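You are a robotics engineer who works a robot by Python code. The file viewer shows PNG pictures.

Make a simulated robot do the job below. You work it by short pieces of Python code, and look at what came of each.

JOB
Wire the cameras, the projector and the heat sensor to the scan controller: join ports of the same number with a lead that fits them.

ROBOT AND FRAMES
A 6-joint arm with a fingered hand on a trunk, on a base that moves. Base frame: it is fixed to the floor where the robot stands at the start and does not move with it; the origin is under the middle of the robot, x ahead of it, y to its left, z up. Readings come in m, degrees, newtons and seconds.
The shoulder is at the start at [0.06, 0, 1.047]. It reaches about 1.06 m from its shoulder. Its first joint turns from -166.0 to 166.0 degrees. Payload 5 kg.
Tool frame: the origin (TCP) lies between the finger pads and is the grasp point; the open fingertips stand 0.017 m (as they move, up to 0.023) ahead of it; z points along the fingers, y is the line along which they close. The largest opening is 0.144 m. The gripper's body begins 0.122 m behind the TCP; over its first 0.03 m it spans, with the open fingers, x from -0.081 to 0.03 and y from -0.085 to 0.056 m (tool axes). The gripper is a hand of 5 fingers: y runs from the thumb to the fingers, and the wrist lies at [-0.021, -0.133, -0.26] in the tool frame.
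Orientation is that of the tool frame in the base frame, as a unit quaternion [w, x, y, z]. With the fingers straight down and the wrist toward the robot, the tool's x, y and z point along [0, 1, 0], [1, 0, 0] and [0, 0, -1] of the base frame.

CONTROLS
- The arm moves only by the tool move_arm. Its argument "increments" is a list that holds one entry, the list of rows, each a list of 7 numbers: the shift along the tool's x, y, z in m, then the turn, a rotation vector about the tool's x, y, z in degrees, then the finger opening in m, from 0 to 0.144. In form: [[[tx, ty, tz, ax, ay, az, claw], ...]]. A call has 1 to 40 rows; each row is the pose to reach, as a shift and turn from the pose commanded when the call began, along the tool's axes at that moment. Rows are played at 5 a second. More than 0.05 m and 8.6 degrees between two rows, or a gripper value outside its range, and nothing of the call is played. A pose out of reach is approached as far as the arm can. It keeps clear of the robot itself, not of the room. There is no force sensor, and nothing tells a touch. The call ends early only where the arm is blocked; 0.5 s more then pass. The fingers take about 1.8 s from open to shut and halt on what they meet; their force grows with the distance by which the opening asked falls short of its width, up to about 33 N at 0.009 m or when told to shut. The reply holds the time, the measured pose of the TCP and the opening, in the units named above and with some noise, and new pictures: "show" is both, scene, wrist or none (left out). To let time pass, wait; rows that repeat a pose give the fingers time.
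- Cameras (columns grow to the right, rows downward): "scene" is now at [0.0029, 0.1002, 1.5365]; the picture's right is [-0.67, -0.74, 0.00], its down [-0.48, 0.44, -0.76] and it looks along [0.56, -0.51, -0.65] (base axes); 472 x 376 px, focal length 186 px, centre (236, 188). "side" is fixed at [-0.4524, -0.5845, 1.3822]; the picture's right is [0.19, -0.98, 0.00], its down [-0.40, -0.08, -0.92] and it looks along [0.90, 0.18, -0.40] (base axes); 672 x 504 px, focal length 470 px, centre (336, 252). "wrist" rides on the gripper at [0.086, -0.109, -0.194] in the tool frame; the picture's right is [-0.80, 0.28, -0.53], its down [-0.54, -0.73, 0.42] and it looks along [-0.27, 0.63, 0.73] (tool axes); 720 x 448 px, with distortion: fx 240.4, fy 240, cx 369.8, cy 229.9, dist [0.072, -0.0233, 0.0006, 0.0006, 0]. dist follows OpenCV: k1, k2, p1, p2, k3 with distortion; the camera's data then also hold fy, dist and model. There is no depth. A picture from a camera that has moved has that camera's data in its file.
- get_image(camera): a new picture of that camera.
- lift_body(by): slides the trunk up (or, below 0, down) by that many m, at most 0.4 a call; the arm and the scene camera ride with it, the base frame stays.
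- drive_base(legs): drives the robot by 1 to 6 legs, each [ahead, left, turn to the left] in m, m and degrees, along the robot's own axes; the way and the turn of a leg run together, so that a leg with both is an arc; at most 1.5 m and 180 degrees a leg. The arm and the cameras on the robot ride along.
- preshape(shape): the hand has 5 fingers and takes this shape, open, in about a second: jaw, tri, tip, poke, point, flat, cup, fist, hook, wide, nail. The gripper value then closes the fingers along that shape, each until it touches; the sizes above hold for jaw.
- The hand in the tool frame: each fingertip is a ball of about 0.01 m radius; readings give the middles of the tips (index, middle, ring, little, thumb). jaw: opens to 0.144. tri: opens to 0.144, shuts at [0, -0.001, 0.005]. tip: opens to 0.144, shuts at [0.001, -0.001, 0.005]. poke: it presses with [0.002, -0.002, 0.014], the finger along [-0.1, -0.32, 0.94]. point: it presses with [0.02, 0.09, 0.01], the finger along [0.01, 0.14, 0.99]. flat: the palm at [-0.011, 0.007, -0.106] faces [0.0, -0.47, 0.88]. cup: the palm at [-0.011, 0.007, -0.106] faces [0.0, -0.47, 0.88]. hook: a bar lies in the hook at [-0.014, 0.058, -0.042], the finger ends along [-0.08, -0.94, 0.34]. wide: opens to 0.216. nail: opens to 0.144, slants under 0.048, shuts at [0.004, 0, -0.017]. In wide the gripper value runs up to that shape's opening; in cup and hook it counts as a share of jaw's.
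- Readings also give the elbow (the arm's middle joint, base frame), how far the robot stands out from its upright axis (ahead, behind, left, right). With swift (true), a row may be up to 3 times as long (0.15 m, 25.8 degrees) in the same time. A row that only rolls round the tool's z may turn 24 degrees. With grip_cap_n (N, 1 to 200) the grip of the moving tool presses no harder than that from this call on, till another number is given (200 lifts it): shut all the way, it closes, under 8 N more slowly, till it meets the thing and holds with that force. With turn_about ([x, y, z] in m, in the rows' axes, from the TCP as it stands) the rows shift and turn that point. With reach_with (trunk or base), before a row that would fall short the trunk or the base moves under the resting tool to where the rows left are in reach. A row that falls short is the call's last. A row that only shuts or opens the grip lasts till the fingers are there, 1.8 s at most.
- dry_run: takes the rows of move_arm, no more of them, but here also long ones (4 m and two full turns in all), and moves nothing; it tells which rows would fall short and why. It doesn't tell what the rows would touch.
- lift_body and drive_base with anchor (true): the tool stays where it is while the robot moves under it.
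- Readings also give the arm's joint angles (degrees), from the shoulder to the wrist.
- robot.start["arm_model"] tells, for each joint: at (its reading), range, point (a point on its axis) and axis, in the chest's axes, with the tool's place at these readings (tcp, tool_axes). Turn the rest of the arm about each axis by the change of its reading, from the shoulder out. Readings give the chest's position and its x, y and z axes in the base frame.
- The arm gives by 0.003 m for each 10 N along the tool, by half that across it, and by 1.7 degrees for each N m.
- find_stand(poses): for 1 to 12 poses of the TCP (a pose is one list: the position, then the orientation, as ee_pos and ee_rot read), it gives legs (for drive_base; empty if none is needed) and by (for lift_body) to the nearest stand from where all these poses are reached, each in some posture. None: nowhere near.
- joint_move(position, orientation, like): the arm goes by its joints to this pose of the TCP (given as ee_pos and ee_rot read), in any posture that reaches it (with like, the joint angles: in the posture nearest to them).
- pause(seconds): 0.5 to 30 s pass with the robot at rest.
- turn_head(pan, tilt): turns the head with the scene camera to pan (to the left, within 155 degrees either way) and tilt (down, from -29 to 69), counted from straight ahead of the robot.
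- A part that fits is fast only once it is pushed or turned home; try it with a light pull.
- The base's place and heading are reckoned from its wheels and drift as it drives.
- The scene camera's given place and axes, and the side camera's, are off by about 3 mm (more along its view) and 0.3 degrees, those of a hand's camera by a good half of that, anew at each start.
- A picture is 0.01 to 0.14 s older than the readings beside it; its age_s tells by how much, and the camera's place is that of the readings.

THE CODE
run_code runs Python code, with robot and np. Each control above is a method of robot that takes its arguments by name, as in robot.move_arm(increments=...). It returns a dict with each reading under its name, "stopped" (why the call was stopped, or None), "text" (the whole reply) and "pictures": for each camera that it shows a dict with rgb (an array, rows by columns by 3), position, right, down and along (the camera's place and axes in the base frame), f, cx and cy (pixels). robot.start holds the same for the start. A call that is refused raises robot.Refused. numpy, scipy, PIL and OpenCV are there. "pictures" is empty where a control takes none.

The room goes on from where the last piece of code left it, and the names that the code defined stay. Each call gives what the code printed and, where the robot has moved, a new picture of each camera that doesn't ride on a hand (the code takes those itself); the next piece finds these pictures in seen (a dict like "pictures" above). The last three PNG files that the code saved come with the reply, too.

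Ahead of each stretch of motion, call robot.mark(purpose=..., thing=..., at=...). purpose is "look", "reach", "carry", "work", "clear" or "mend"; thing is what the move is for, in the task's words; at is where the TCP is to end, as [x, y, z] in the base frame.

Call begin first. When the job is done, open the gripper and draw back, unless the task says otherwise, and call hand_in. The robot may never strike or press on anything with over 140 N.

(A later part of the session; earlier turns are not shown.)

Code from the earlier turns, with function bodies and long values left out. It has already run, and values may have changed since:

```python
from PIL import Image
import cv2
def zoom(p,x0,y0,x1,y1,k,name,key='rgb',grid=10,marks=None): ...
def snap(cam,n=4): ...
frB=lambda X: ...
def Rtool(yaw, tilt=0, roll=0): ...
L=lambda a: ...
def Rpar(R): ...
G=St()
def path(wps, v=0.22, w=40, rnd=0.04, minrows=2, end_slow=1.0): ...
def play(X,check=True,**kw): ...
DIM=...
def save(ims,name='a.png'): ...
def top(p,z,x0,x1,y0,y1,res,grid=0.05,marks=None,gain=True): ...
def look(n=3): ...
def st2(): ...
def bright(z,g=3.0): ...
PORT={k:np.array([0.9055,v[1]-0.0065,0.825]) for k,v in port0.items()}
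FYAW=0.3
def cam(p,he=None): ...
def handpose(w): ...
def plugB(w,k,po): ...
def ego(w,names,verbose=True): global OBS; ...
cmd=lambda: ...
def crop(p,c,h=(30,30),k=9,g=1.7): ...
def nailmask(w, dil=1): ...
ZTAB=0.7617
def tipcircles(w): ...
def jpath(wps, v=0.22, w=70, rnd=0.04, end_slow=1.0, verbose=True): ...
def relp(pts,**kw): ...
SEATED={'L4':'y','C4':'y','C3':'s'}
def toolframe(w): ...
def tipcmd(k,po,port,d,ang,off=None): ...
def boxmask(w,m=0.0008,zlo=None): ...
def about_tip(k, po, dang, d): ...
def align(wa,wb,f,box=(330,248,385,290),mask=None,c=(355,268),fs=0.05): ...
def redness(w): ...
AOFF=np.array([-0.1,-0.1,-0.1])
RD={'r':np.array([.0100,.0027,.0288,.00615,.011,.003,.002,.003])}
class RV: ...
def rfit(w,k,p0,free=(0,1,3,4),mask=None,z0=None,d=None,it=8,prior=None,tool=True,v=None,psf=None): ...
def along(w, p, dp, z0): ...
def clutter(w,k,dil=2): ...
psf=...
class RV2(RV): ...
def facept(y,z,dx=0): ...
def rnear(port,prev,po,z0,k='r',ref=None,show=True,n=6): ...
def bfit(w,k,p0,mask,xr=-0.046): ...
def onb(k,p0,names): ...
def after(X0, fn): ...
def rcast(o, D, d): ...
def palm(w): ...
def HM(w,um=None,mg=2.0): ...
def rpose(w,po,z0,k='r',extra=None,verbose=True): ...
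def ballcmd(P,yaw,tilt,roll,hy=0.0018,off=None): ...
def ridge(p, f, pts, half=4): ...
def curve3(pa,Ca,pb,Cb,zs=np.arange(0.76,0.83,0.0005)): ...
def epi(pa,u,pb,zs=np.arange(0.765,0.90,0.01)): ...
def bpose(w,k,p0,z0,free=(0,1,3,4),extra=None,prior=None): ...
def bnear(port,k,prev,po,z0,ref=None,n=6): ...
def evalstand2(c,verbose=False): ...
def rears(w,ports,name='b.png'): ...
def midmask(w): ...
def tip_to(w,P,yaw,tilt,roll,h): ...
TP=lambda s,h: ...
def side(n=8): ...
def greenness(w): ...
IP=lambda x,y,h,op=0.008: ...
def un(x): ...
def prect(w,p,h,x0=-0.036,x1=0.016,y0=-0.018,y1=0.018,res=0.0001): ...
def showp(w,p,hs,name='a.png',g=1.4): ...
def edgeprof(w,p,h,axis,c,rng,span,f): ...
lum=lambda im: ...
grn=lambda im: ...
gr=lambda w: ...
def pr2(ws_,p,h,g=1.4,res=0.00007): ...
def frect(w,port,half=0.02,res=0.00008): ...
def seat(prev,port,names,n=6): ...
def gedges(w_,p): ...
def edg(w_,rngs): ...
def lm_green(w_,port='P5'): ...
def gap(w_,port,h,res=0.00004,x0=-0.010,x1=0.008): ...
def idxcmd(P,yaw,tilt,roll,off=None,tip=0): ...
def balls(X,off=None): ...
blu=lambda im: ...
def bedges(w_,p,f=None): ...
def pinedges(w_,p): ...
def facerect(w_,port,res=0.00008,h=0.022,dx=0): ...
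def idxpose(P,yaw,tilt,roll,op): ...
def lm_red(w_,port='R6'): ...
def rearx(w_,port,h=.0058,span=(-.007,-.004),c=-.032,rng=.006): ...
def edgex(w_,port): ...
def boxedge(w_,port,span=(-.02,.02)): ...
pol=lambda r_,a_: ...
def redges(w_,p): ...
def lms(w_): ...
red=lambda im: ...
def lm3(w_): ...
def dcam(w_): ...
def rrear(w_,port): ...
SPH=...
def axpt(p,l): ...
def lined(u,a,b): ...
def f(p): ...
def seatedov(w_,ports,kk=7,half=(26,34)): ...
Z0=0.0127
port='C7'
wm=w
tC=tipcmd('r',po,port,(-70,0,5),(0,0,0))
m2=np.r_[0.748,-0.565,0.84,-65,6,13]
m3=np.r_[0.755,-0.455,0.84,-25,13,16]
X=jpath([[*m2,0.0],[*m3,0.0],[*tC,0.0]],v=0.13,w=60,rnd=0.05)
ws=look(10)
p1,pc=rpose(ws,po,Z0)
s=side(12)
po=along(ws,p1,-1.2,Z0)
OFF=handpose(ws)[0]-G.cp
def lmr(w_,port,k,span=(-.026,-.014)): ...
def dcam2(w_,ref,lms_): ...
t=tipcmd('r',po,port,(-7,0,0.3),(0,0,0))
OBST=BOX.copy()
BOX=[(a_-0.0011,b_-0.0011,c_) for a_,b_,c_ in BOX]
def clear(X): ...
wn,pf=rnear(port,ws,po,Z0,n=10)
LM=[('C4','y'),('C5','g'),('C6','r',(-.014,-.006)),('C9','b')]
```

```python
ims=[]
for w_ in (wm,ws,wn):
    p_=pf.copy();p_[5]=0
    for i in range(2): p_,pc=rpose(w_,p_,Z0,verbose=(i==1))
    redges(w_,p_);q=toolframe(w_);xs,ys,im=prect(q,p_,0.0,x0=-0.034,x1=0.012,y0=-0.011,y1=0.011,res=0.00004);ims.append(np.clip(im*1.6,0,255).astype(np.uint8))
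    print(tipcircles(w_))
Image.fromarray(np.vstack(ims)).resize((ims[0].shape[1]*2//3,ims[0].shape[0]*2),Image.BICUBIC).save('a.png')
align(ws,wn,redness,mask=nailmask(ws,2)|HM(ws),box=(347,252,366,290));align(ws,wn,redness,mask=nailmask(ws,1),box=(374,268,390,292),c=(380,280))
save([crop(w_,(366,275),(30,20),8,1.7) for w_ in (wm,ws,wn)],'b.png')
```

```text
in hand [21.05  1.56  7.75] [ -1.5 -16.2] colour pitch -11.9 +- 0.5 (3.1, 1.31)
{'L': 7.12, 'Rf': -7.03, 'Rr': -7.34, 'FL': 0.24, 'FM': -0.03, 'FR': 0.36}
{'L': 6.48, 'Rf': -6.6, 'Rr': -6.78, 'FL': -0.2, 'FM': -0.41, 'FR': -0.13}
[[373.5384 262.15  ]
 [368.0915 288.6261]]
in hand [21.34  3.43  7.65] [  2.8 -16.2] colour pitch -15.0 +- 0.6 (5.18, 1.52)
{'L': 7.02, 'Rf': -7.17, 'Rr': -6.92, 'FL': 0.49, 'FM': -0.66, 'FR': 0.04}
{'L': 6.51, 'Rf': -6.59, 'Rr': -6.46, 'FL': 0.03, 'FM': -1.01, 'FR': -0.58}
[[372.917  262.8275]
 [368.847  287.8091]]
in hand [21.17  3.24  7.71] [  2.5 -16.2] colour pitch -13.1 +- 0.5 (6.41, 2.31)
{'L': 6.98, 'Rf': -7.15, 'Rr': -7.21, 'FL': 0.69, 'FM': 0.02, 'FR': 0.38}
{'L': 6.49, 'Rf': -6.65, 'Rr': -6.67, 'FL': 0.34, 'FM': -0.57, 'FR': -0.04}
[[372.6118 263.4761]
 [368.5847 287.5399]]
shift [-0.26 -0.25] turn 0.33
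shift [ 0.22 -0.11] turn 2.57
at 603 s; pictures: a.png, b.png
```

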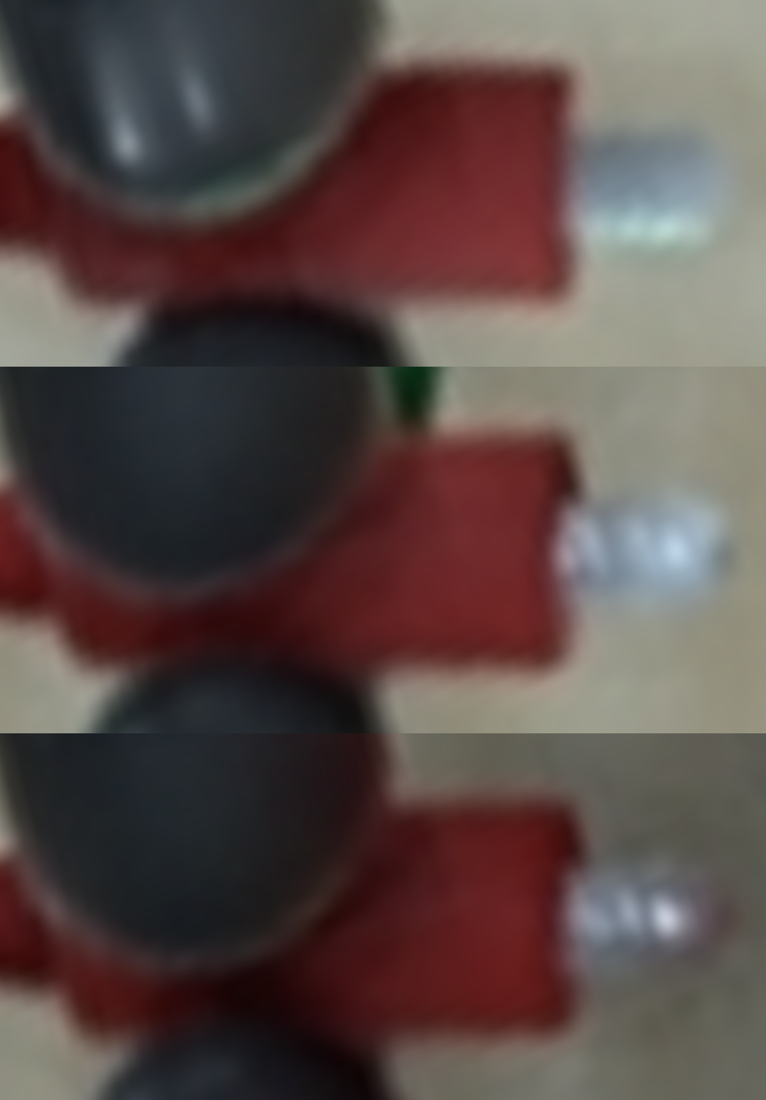

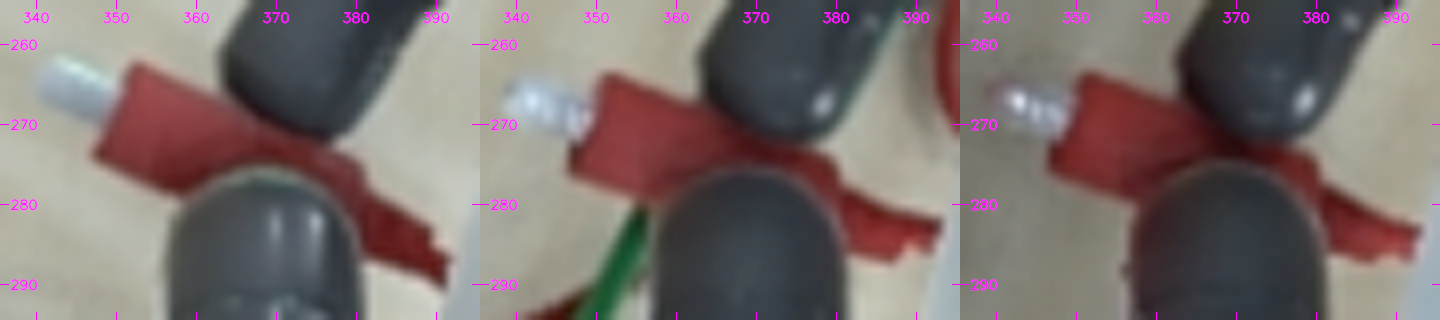

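```python
print(wm['i'],ws['i'],wn['i'])
cand=[]
for p in G.pics[150:]:
    if 'ee' not in p: continue
    r_=redness(p)
    if r_[266:272,352:358].mean()>0.5 and r_[258:266,338:345].mean()<0.35 and p['tips'][0,1]<0.0145: cand.append(p['i'])
print(cand)
import time;t0=time.time()
def pest(w_,p0,extra=None):
    out=[]
    mk=clutter(w_,'r')|(boxmask(w_,0.001) if cam(w_)[0][0]>0.88 else False)
    if extra is not None: mk=mk|extra
    p_=p0.copy()
    for i in range(2):
        v=RV2(toolframe(w_),'r',p_,HM(w_)|mk,ss=4,pad=3);v.wy=0.5;v.wcc=0.4;v.wp=0.35;p_,_,_=rfit(w_,'r',p_,(0,1,3),z0=0.0127,v=v,psf=psf,it=3)
    for wy,wc,wp in ((0.001,1,0),(0.5,0.001,0.0),(0.5,0.001,0.5),(0.5,0.4,0.35)):
        v=RV2(toolframe(w_),'r',p_,HM(w_,366)|mk,ss=5,pad=4);v.wy=wy;v.wcc=wc;v.wp=wp;pc,sg,_=rfit(w_,'r',p_,z0=0.0127,v=v,psf=psf,it=6);out.append(round(pc[4],1))
    return out,p_
for i in (wm['i'],ws['i'],wn['i']):
    o_,p_=pest(G.pics[i],np.array([0.0212,0.003,0.008,2,-14,0]));print(i,o_,(p_[:3]*1000).round(1),p_[3].round(1),round(time.time()-t0))
```

```text
328 329 331
[157, 158, 159, 160, 161, 169, 170, 171, 172, 173, 174, 175, 176, 177, 180, 181, 182, 183, 251, 252, 253, 254, 255, 256, 257, 258, 265, 266, 267, 268, 269, 315, 316, 317, 318, 319, 327, 328, 329, 330, 331]
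328 [np.float64(-17.8), np.float64(-17.4), np.float64(-16.7), np.float64(-15.3)] [21.3  1.9  8.4] -0.2 17
329 [np.float64(-15.0), np.float64(-13.1), np.float64(-12.7), np.float64(-13.8)] [21.6  3.8  8.3] 3.9 33
331 [np.float64(-17.9), np.float64(-12.4), np.float64(-13.3), np.float64(-14.2)] [21.4  3.6  8.4] 3.6 52
at 603 s; pictures: none, as the robot has not moved
```

```python
t0=time.time()
exb=np.zeros((448,720),bool);exb[235:266,378:402]=True
for i,p0,e_ in ((315,[0.021,0.0009,0.0087,-1.8,-12.8,0],exb),(317,[0.022,0.0015,0.0094,-1.3,-10,0],None),(318,[0.0223,0.0015,0.0094,-1.8,-10,0],None)):
    o_,p_=pest(G.pics[i],np.array(p0),e_);print(i,o_,(p_[:3]*1000).round(1),p_[3].round(1),round(time.time()-t0))
o_,p_=pest(G.pics[330],np.array([0.0212,0.003,0.008,2,-14,0]));print(330,o_)
```

```text
315 [np.float64(-12.6), np.float64(-13.0), np.float64(-11.4), np.float64(-12.0)] [21.1  1.   8.8] -1.8 17
317 [np.float64(-11.1), np.float64(-11.0), np.float64(-11.2), np.float64(-10.9)] [22.1  1.6  9.5] -1.3 35
318 [np.float64(-8.5), np.float64(-12.2), np.float64(-11.9), np.float64(-10.7)] [22.5  1.4  9.4] -2.1 50
330 [np.float64(-18.0), np.float64(-12.7), np.float64(-13.1), np.float64(-14.0)]
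at 603 s; pictures: none, as the robot has not moved
```

```python
po=along(wn,pf,3.3,Z0);po[5]=-17;tp,an=plugB(wn,'r',po);d=(tp-PORT[port])*1000;print(po,d,an)
t=about_tip('r',po,np.array([FYAW-an[0],-an[1]+0.3,0]),(4.2,0.1-d[1],-0.2-d[2]));c=cmd();print(t-c)
robot.mark(purpose='work',thing='red lead (7): plug into controller port 7',at=L(frB(t[:3]+[0.013,0,0])))
play([np.r_[c+(t-c)*a,0.0] for a in (0.35,0.8,1.0)])
LM=[('C5','g'),('C6','r',(-.018,-.009)),('C9','b'),('P7','r')]
wo=wn;wn,pf=rnear(port,wn,po,Z0,n=10);print(G.open);dcam2(wo,ws,LM);dcam2(wn,ws,LM)
def rearl(w_,k='C5',h=.0055): return edgeprof(w_,np.r_[PORT[k],FYAW,0,0],h,'x',-.030,.003,(-.008,-.005),lum)[0]
print(rearl(wo),rearl(wn))
```

```text
[  0.0215   0.0038   0.0087   4.2244 -12.9    -17.    ] [-7.5982 -0.7971  1.5092] [ 0.9301  3.2064 -0.6797]
[ 0.0035  0.0008 -0.0003 -0.6272 -2.9064  0.    ]
in hand [21.55  3.8   8.67] [  4.3 -12.9] colour pitch -13.1 +- 0.6 (4.77, 1.87)
dev [ 2.1 -0.2  0.6] tips [  4.7  12.1 -16.1   1.4 -13.5 -18.2] hand-cmd [ 2.32 -0.64 -0.17] edge [-0.05  0.17  0.25] cam x 10.6
plug change [0.04 0.   0.09] >> tip [-3.4  -0.28  0.08] [ 1.2  1.  -0.5] if unmoved [-3.45 -0.29  0.07]
0.0041
landmarks [ 0.29  0.16  0.07 -0.24] slopes [-0.24 -0.03  0.6   0.99] cam error y,z [0.19 0.37] res [ 0.   -0.04  0.1  -0.06]
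landmarks [ 0.15  0.07 -0.08 -0.43] slopes [-0.24 -0.03  0.6   1.  ] cam error y,z [0.07 0.42] res [-0.02 -0.02  0.11 -0.07]
-30.19 -30.07
at 604 s; pictures: scene, side, a.png
```

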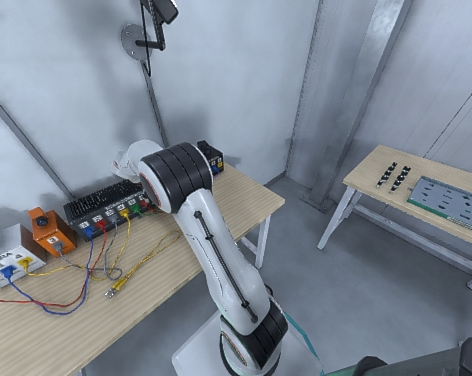

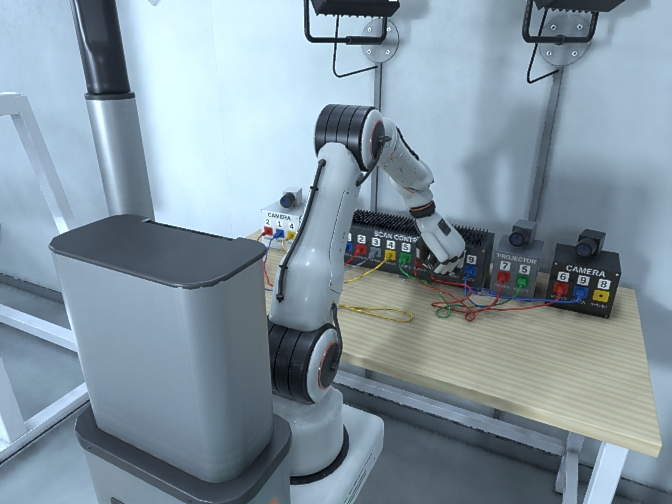

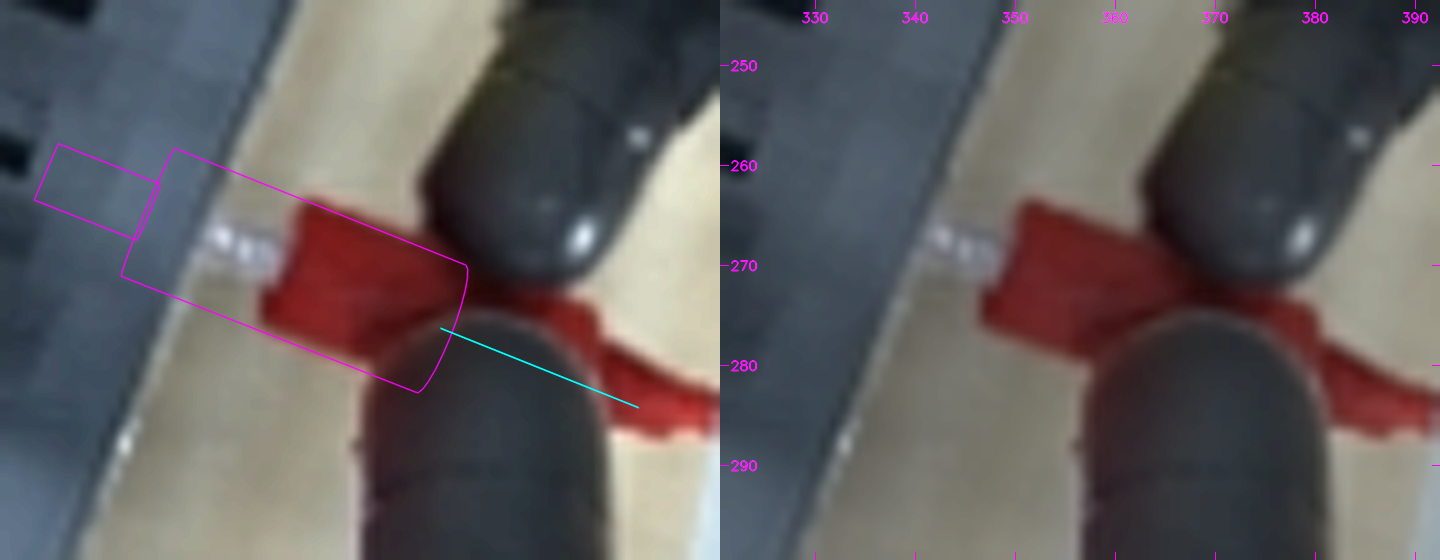

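```python
po=pf.copy();c=cmd()
rows=[np.r_[about_tip('r',po,np.array([-0.9*a_,-0.3*a_,0]),(x_,0.3*a_,0)),0.0] for x_,a_ in ((1.3,0.7),(3,1),(4.7,1),(6.2,1))]
play(rows,grip_cap_n=28)
wo=wn;wn,pf=rnear(port,wn,po,Z0,n=8);dcam2(wn,ws,LM);print(rearl(wn))
```

```text
in hand [21.65  3.43  8.65] [  3.6 -12.9] colour pitch -8.0 +- 1.5 (3.18, 1.68)
dev [1.7 1.6 0.4] tips [  4.7  12.1 -16.1   1.4 -13.5 -18.2] hand-cmd [ 1.92  0.05 -0.72] edge [0.34 0.95 1.1 ] cam x 18.6
plug change [ 0.1  -0.37 -0.71] >> tip [ 2.53  0.37 -0.72] [ 0.   0.3 -0.1] if unmoved [ 2.45  0.84 -0.57]
landmarks [ 0.14  0.09 -0.15 -0.69] slopes [-0.24 -0.03  0.6   1.  ] cam error y,z [0.06 0.63] res [-0.07  0.01  0.17 -0.12]
-29.38
at 605 s; pictures: scene, side, a.png
```

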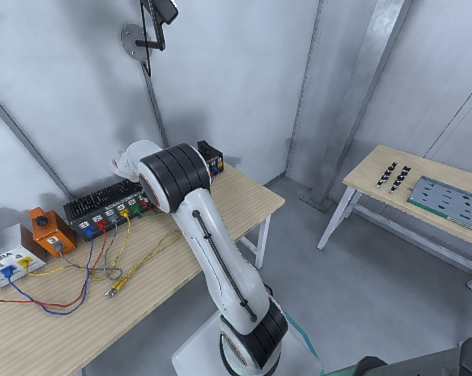

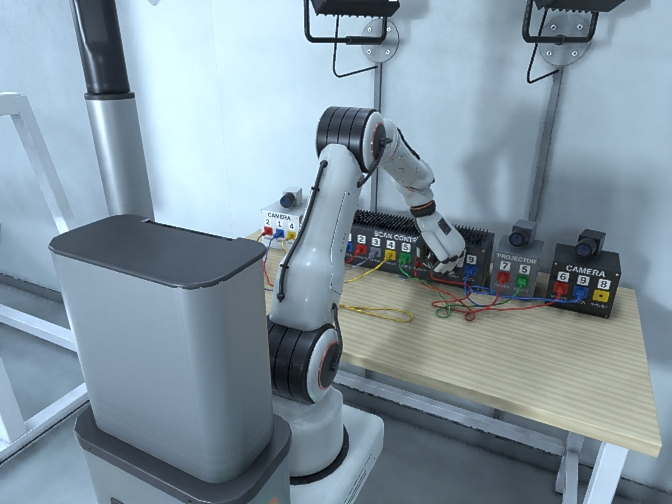

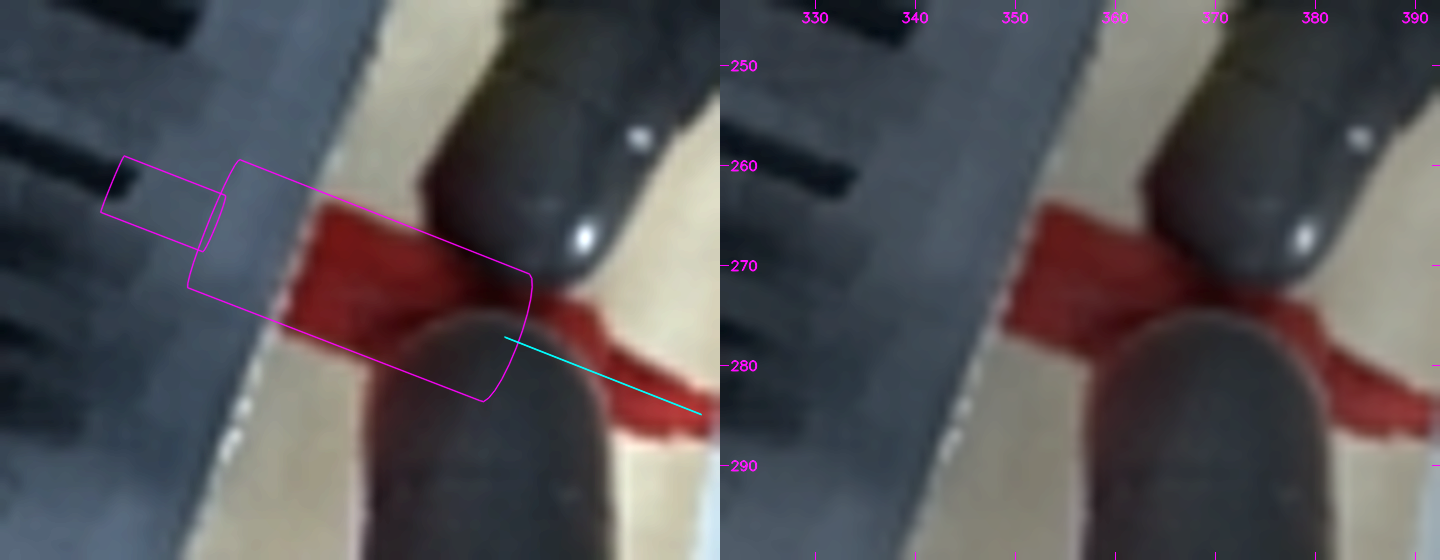

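```python
relp([(1.3,0,0.4),(3,0.2,0.6),(5,0.4,0.6)])
wo=wn;wn,pf=rnear(port,wn,po,Z0,n=8);dcam2(wn,ws,LM);print(rearl(wn))
save(pr2([wo,wn],np.r_[po[:5],0],0.0),'b.png')
```

```text
in hand [20.91  3.63  8.82] [  4.6 -12.9] colour pitch -15.5 +- 5.8 (2.82, 1.63)
dev [-1.1  0.5  0.4] tips [  4.7  12.1 -16.1   1.3 -12.7 -18.3] hand-cmd [-0.89 -0.77 -1.05] edge [-0.42  0.15  0.29] cam x 21.2
plug change [-0.64 -0.17  0.25] >> tip [ 3.98  0.26 -0.37] [ 0.7  0.5 -0.3] if unmoved [ 4.65  0.34 -0.34]
landmarks [ 0.13  0.05 -0.16 -0.76] slopes [-0.24 -0.03  0.6   1.  ] cam error y,z [0.04 0.66] res [-0.06 -0.    0.2  -0.13]
-30.23
at 606 s; pictures: scene, side, a.png, b.png
```

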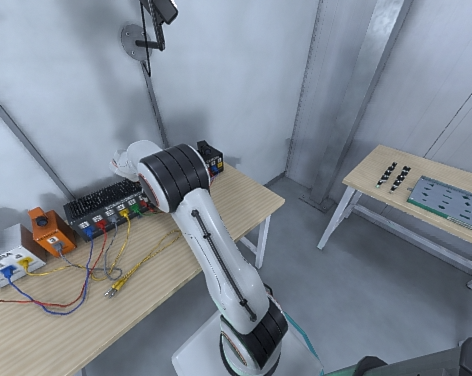

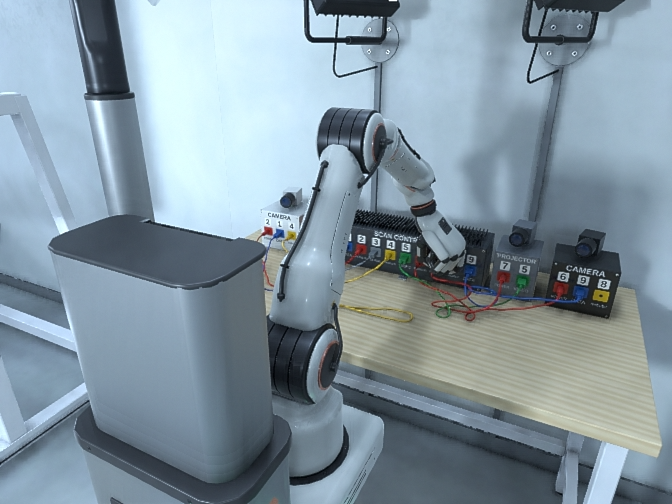

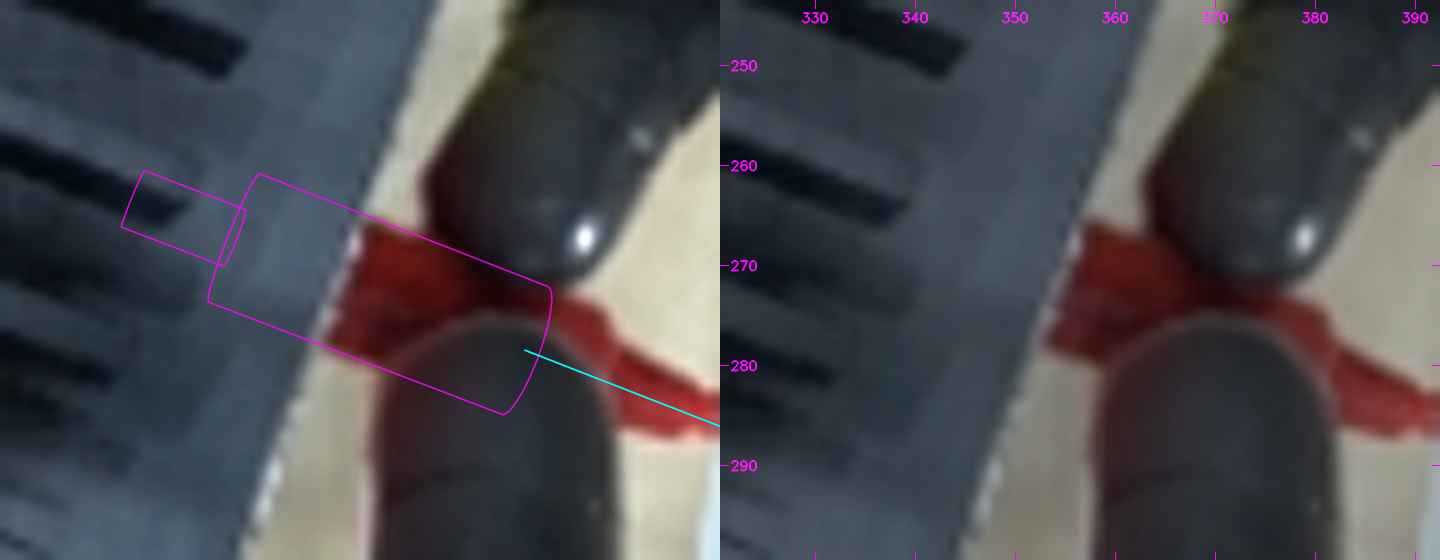

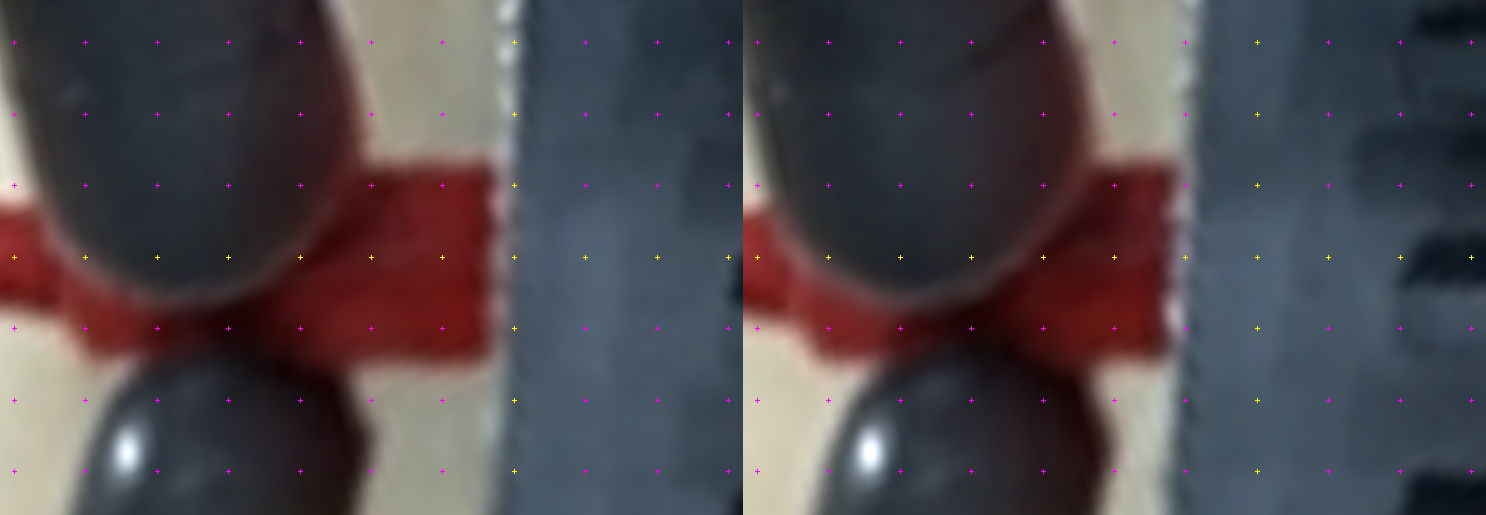

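```python
relp([(1.2,0.3,0),(3,0.6,0),(5,0.7,0),(6.5,0.7,0)])
wo=wn;wn=seat(wo,port,['C5','C7','C9']);dcam2(wn,ws,[('C5','g',(-.026,-.018)),('C9','b',(-.026,-.018)),('P7','r',(-.026,-.018))]);print(rearl(wn),G.open)
```

```text
dev [-1.8 -0.1  0.9] tips [  4.7  12.1 -16.1   1.2 -13.3 -18.6] hand-cmd [-1.52 -1.37 -0.76]
landmarks [ 0.14 -0.31 -0.9 ] slopes [-0.24  0.6   1.  ] cam error y,z [0.   0.79] res [-0.05  0.16 -0.11]
-29.43 0.0044
at 607 s; pictures: scene, side, b.png, a.png
```

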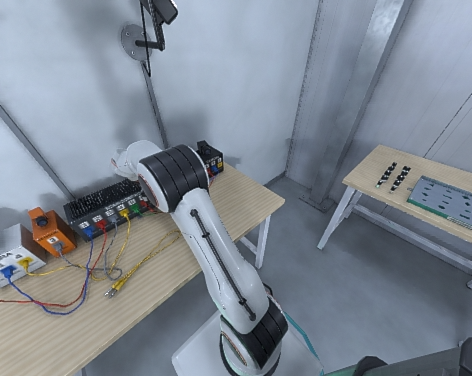

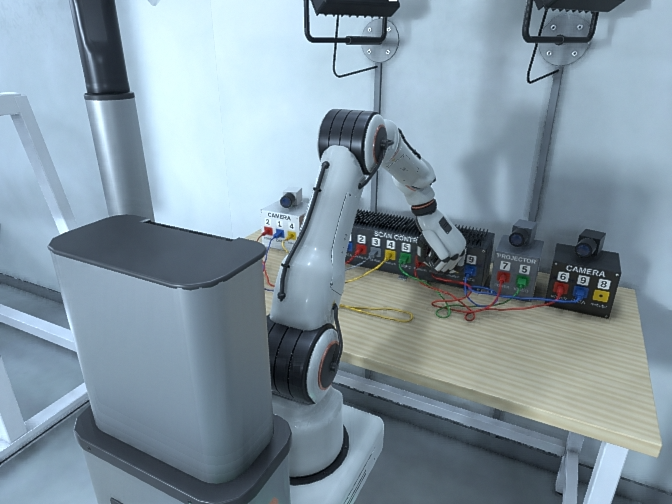

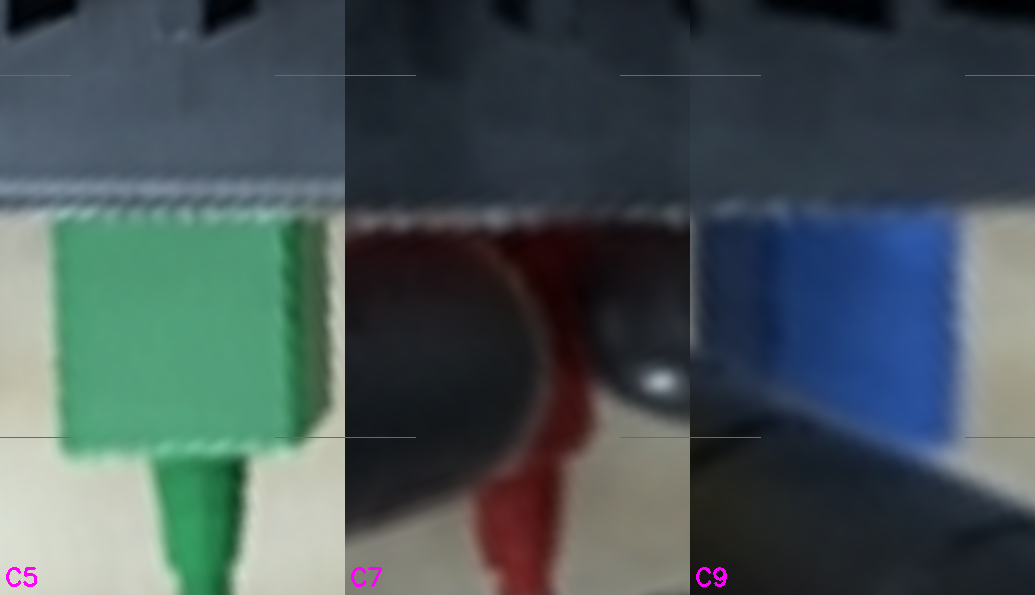

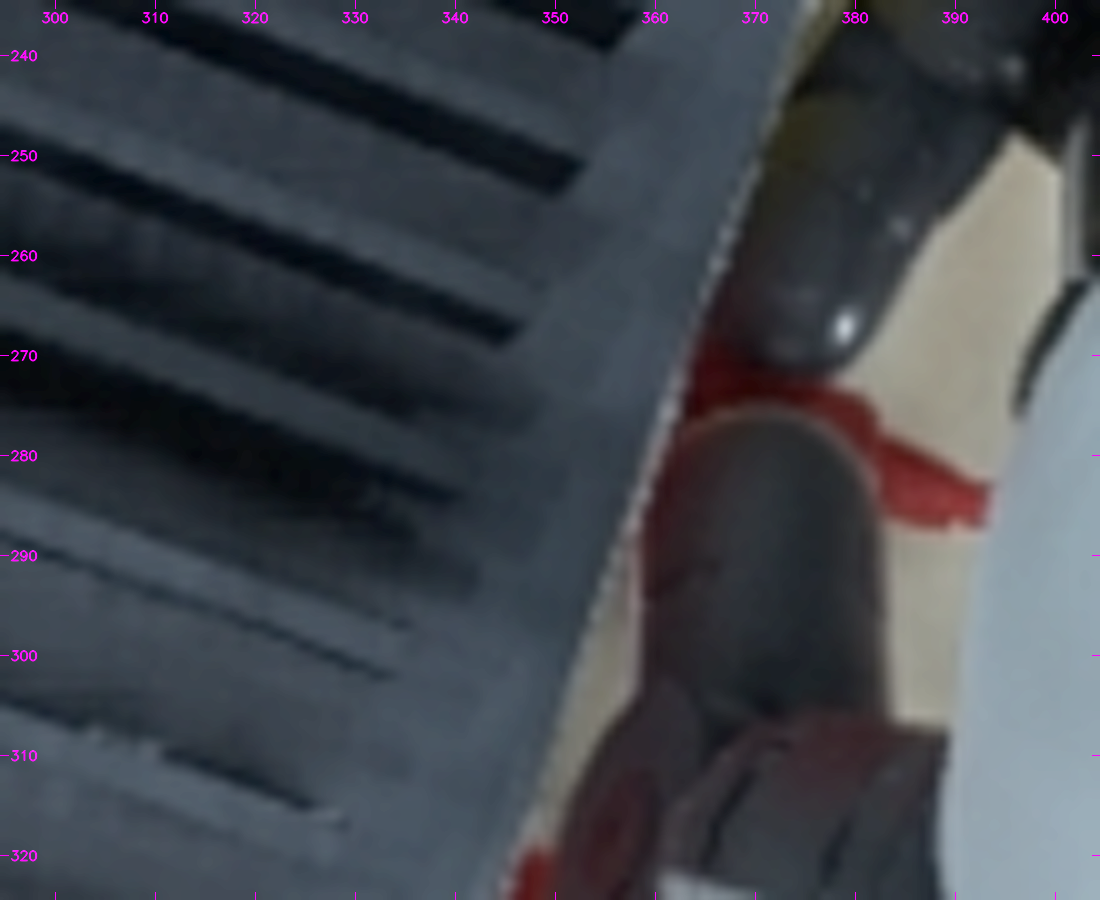

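```python
robot.mark(purpose='work',thing='red lead (7): press home and light pull at controller port 7',at=L(frB(G.cp+[-0.008,0,0])))
relp([(1,0,0),(2,0.1,0)]);w3=seat(wn,port,['C5','C7','C9'],n=6);print(rearl(w3));rears(w3,['C5','C7','C9'],'c.png')
relp([(-3,-0.4,0),(-6.3,-0.9,0)]);relp([(-1,0,0),(-2.6,0,0),(-4.2,0,0)],grip_cap_n=4)
w4=seat(w3,port,['C5','C7','C9']);print(rearl(w4),G.open)
```

```text
dev [-3.3 -0.2  1.3] tips [  4.7  12.1 -16.1   0.3 -13.5 -19.3] hand-cmd [-3.05 -1.33 -0.52]
-29.59
dev [3.5 0.  2.5] tips [  4.7  12.1 -16.1   4.1 -15.2 -18.1] hand-cmd [ 3.8  -0.75  0.85]
-29.95 0.0044
at 609 s; pictures: scene, side, c.png, b.png, a.png
```

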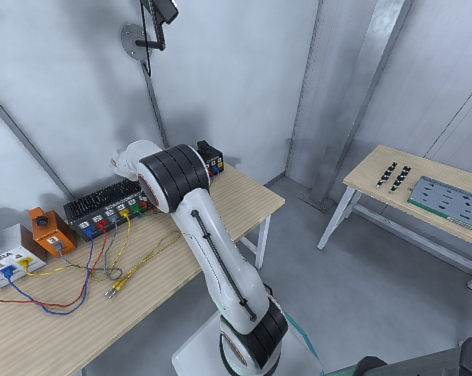

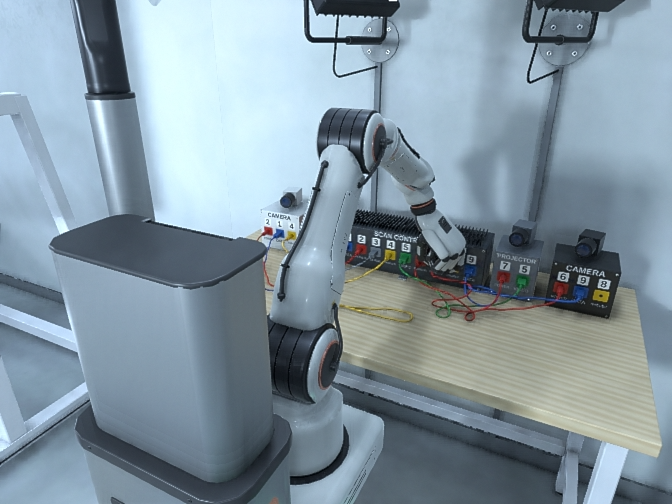

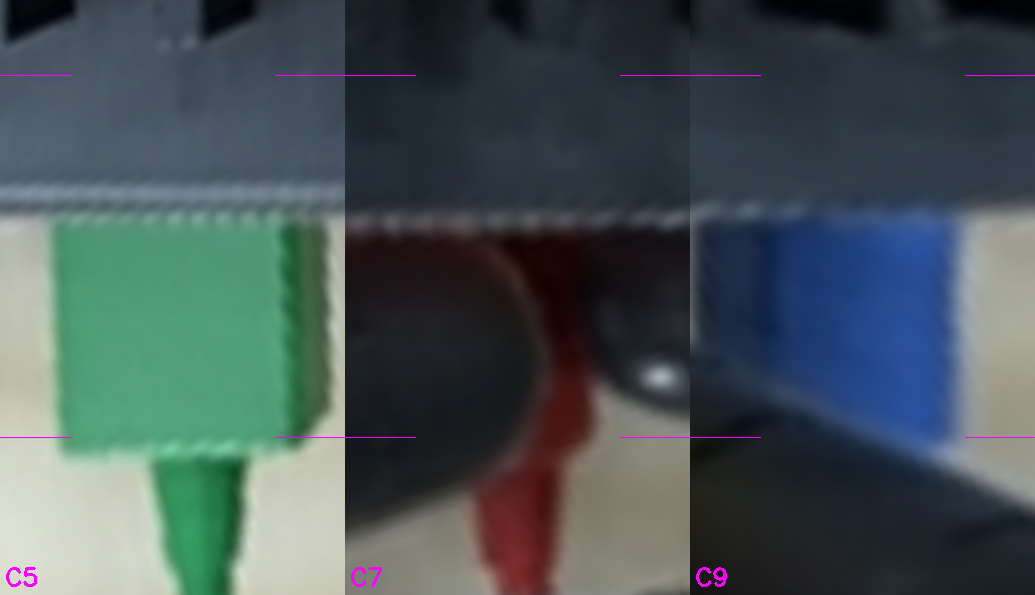

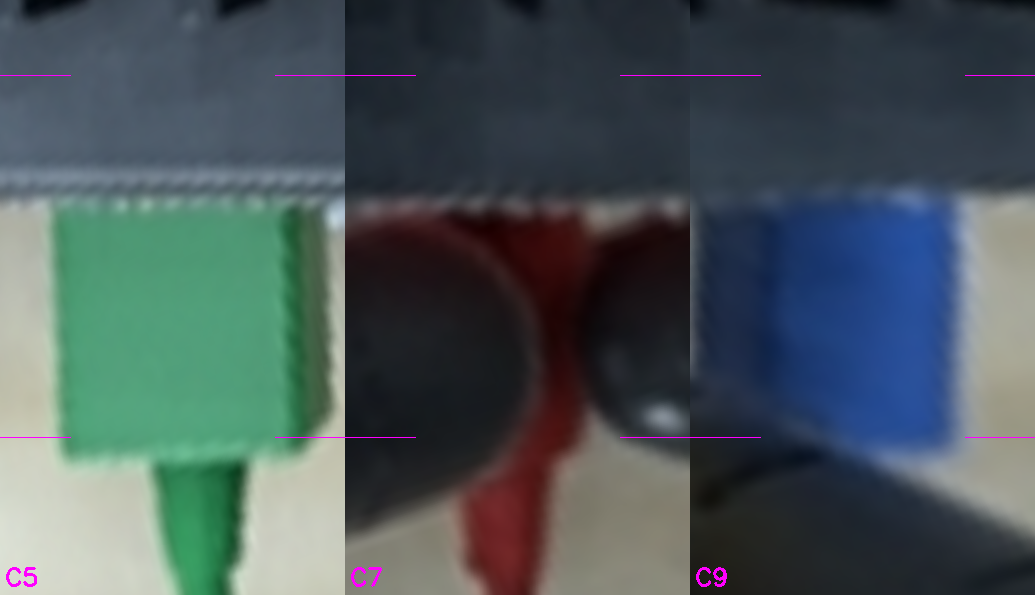

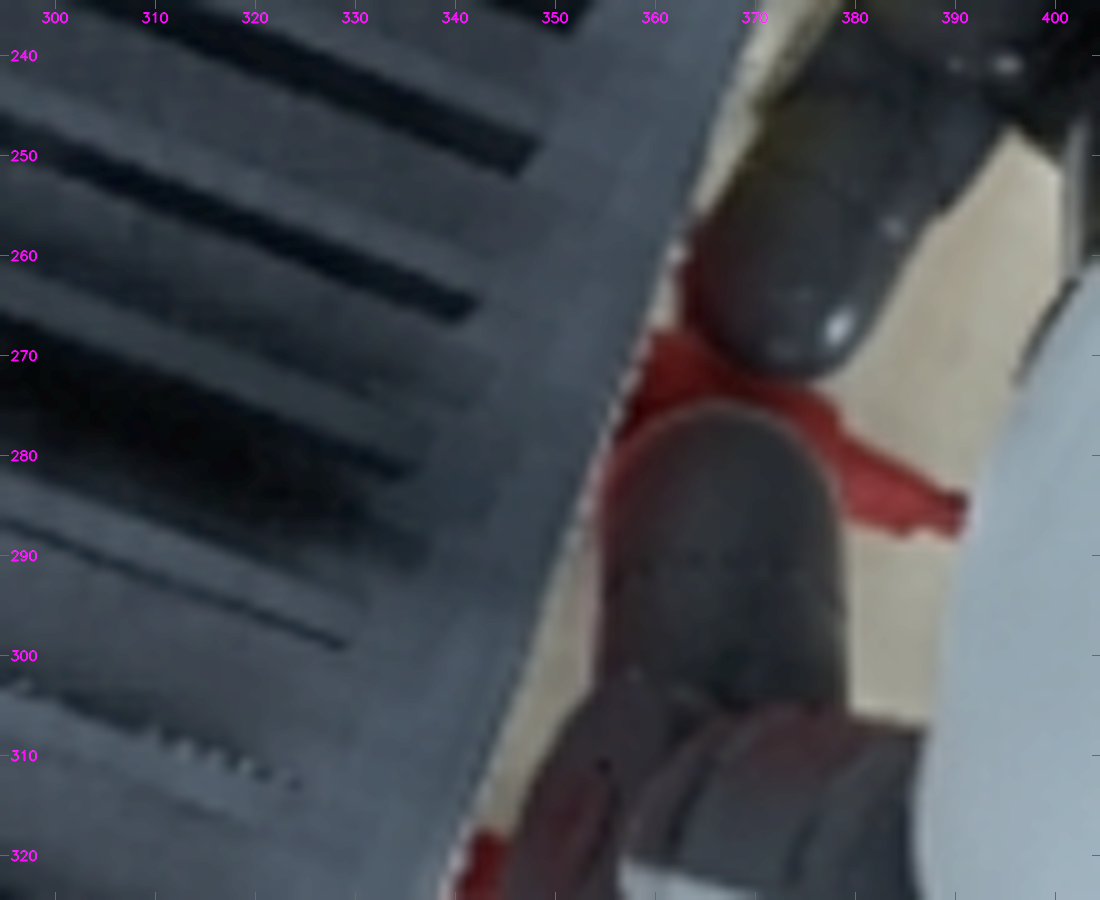

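```python
SEATED['C7']='r'
sc=snap('scene',24);Image.fromarray(top(sc,ZTAB+0.005,0.54,0.78,-0.45,-0.05,0.0003,grid=0.02)).save('c.png')
def yellowness(w_):
    im=w_['rgb'].astype(np.float32);return ((im[...,0]+im[...,1])/2-im[...,2])/(im.sum(2)/3+10)
ids=[]
for p in G.pics[:130]:
    if 'ee' not in p or 'tips' not in p: continue
    if yellowness(p)[266:276,352:366].mean()>0.5 and p['tips'][0,1]<0.017:
        ids.append(p['i']);o,R=handpose(p);prt='L4' if o[1]>-0.05 else 'C4';print(p['i'],prt,((o-PORT[prt])*1000).round(1),Rpar(R@np.diag([1,-1,-1.])).round(1),(p['tips'].ravel()*1000).round(1))
ims=[]
for i in ids[:30]:
    z=np.ascontiguousarray(bright(zoom(G.pics[i],312,240,397,299,3,None,grid=0),1.5));cv2.putText(z,str(i),(3,15),0,0.5,(255,0,255),1);ims.append(z)
while len(ims)%6: ims.append(ims[0]*0)
Image.fromarray(np.vstack([np.hstack(ims[i:i+6]) for i in range(0,len(ims),6)])).save('a.png')
```

```text
13 C4 [-92.1 148.5 -64. ] [-29.7   0.2  -0. ] [  4.6  12.2 -17.    3.1 -15.6 -17.6]
14 C4 [-91.1 147.6 -23.9] [-29.6   0.3   0. ] [  4.6  12.2 -17.    3.4 -15.  -17.8]
15 L4 [-142.4    1.2   -8.6] [-0.1 -0.  -0.3] [  5.2  11.9 -15.8   4.5 -14.2 -18. ]
16 L4 [-72.5  -1.7 -10.5] [-5.   0.1 -0. ] [  5.2  11.9 -15.8   4.5 -14.2 -18. ]
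17 L4 [-48.5  -1.7  -9.6] [-4.4 -0.  -0. ] [  5.2  11.9 -15.8   4.5 -14.2 -18. ]
24 C4 [-127.2  109.   -65.6] [-28.2  -0.    0. ] [  5.   12.1 -15.9   3.7 -16.5 -18.4]
25 C4 [-143.4   -4.1  -11.6] [ 0.  -0.1  0.1] [  5.2  10.6 -16.4   2.9 -15.3 -18.1]
26 C4 [-73.1  -0.1 -11. ] [-0.1  0.2  0. ] [  5.2  10.6 -16.4   2.9 -15.3 -18.1]
27 C4 [-51.4  -2.  -11.1] [-0.3 -0.  -0.2] [  4.4  12.1 -16.2   1.3 -14.1 -18.4]
28 C4 [-71.5  -2.7 -13.9] [-0.1 -0.  -0.3] [  4.8  11.1 -15.7   2.2 -14.6 -17.7]
29 C4 [-49.9  -1.1 -11.1] [-3.5 -1.1 -0.1] [  6.1  11.  -16.    3.6 -15.  -17.9]
90 L4 [-33.5 -98.4 -13.3] [-1.8  0.3  0.2] [  3.1  15.1 -15.7   1.2 -16.8 -19.5]
91 L4 [-30.4 -94.5 -14. ] [-5.8  0.4  0.5] [  3.1  15.1 -15.7  -0.2 -15.7 -18.8]
104 L4 [-31.8 -96.6 -12.5] [ 1.6 -2.6 -1.1] [  3.6  15.  -16.8   1.5 -15.8 -18.5]
106 L4 [-31.8 -98.  -14.1] [ 1.6 -3.3 -3.2] [  3.6  15.  -16.8   2.2 -16.2 -17.8]
110 L4 [-32.1 -97.6 -12.1] [ 0.2 -3.5 -2.9] [  3.6  15.  -16.8   2.3 -15.2 -18.4]
113 L4 [-32.3 -98.3 -14. ] [ 1.8 -2.9 -1.9] [  3.6  15.  -16.8   1.9 -16.6 -17.5]
128 L4 [ -30.2 -103.2  -16.1] [ 6.5 -3.3 -1.7] [  3.6  15.  -16.8   1.4 -16.3 -19. ]
at 609 s; pictures: c.png, a.png
```

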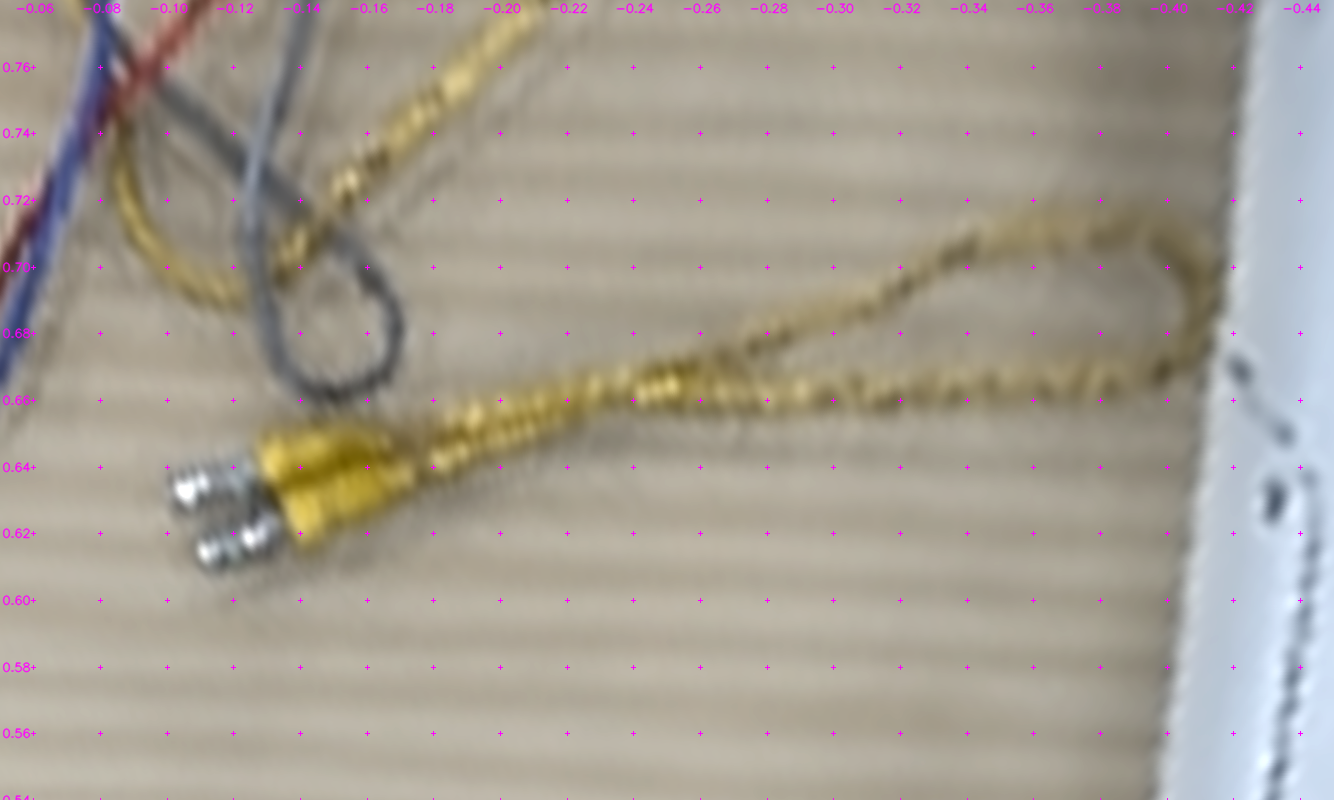

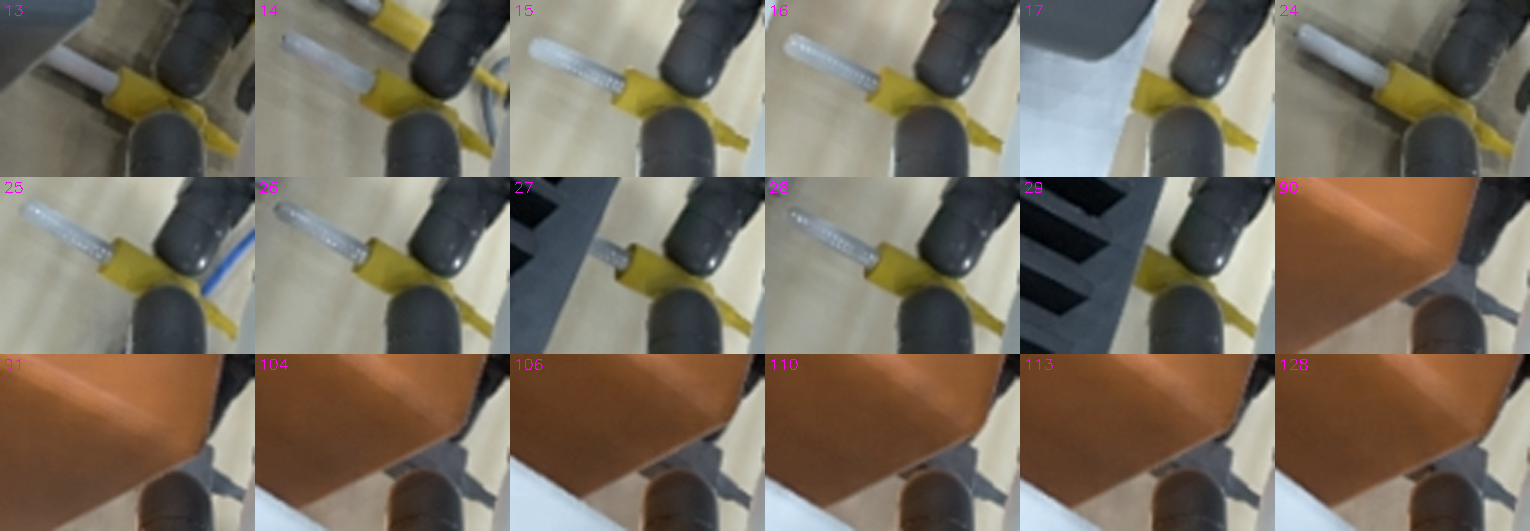

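```python
print(RD)
RD['y']=RD['r'].copy();RD['y'][0]=0.0295;RD['y'][1]=0.0031;RD['y'][2]=0.0297;RD['y'][3]=0.0064
t0=time.time()
for i in (24,25,26,28,15,16):
    w_=G.pics[i];p_=np.array([0.019,0.0015,0.012,-2,0,0]);mk=clutter(w_,'y')
    for j in range(2):
        v=RV2(toolframe(w_),'y',p_,HM(w_)|mk,ss=3,pad=3);v.wy=0.5;v.wcc=0.4;v.wp=0.5;p_,_,_=rfit(w_,'y',p_,(0,1,3),z0=0.012,v=v,psf=psf,it=3)
    v=RV2(toolframe(w_),'y',p_,HM(w_,366)|mk,ss=4,pad=3);v.wy=0.5;v.wcc=0.4;v.wp=0.35;pc,sg,_=rfit(w_,'y',p_,z0=0.012,v=v,psf=psf,it=5)
    print(i,(p_[:3]*1000).round(2),p_[3].round(1),'free',pc[3:5].round(1),v.rms,round(time.time()-t0))
```

```text
{'r': array([0.0098, 0.0026, 0.0288, 0.0062, 0.0108, 0.0043, 0.002 , 0.003 , 0.0028])}
24 [21.62  2.91 12.  ] 1.6 free [-1.6 -4.9] (8.8, 3.15) 7
25 [22.93  2.77 12.  ] 0.6 free [-1.6 -4.2] (4.78, 1.39) 16
26 [22.1   2.78 12.  ] 0.7 free [-1.4 -4.3] (8.49, 1.57) 24
28 [21.82  3.71 12.  ] 2.8 free [ 0.2 -4.8] (6.13, 1.45) 32
15 [20.81  2.45 12.  ] 2.5 free [ 2.9 -5.4] (5.6, 1.76) 38
16 [21.14  2.52 12.  ] 2.1 free [ 0.5 -7.7] (4.87, 1.54) 44
at 609 s; pictures: none, as the robot has not moved
```

```python
import inspect
print(cmd(),G.copen,G.q,OFF,AOFF)
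```

```text
[ 0.8836 -0.3991  0.8073 -4.015  12.0904 17.6268] 0.0 [ -2.   29.5   0.   86.9 -43.2  67.9  94.5] [0.0028 0.0008 0.0002] [-0.1 -0.1 -0.1]
at 609 s; pictures: none, as the robot has not moved
```

```python
sc_=snap('scene',10);s_=side(10)
Image.fromarray(top(sc_,ZTAB+0.004,0.52,0.93,-0.55,0.0,0.0006)).save('a.png')
Image.fromarray(top(s_,ZTAB+0.004,0.52,0.93,-0.55,0.0,0.0006)).save('b.png')
Image.fromarray(cv2.resize(s_['rgb'],None,fx=1.6,fy=1.6,interpolation=cv2.INTER_CUBIC)).save('c.png')
```

```text
at 609 s; pictures: a.png, b.png, c.png
```

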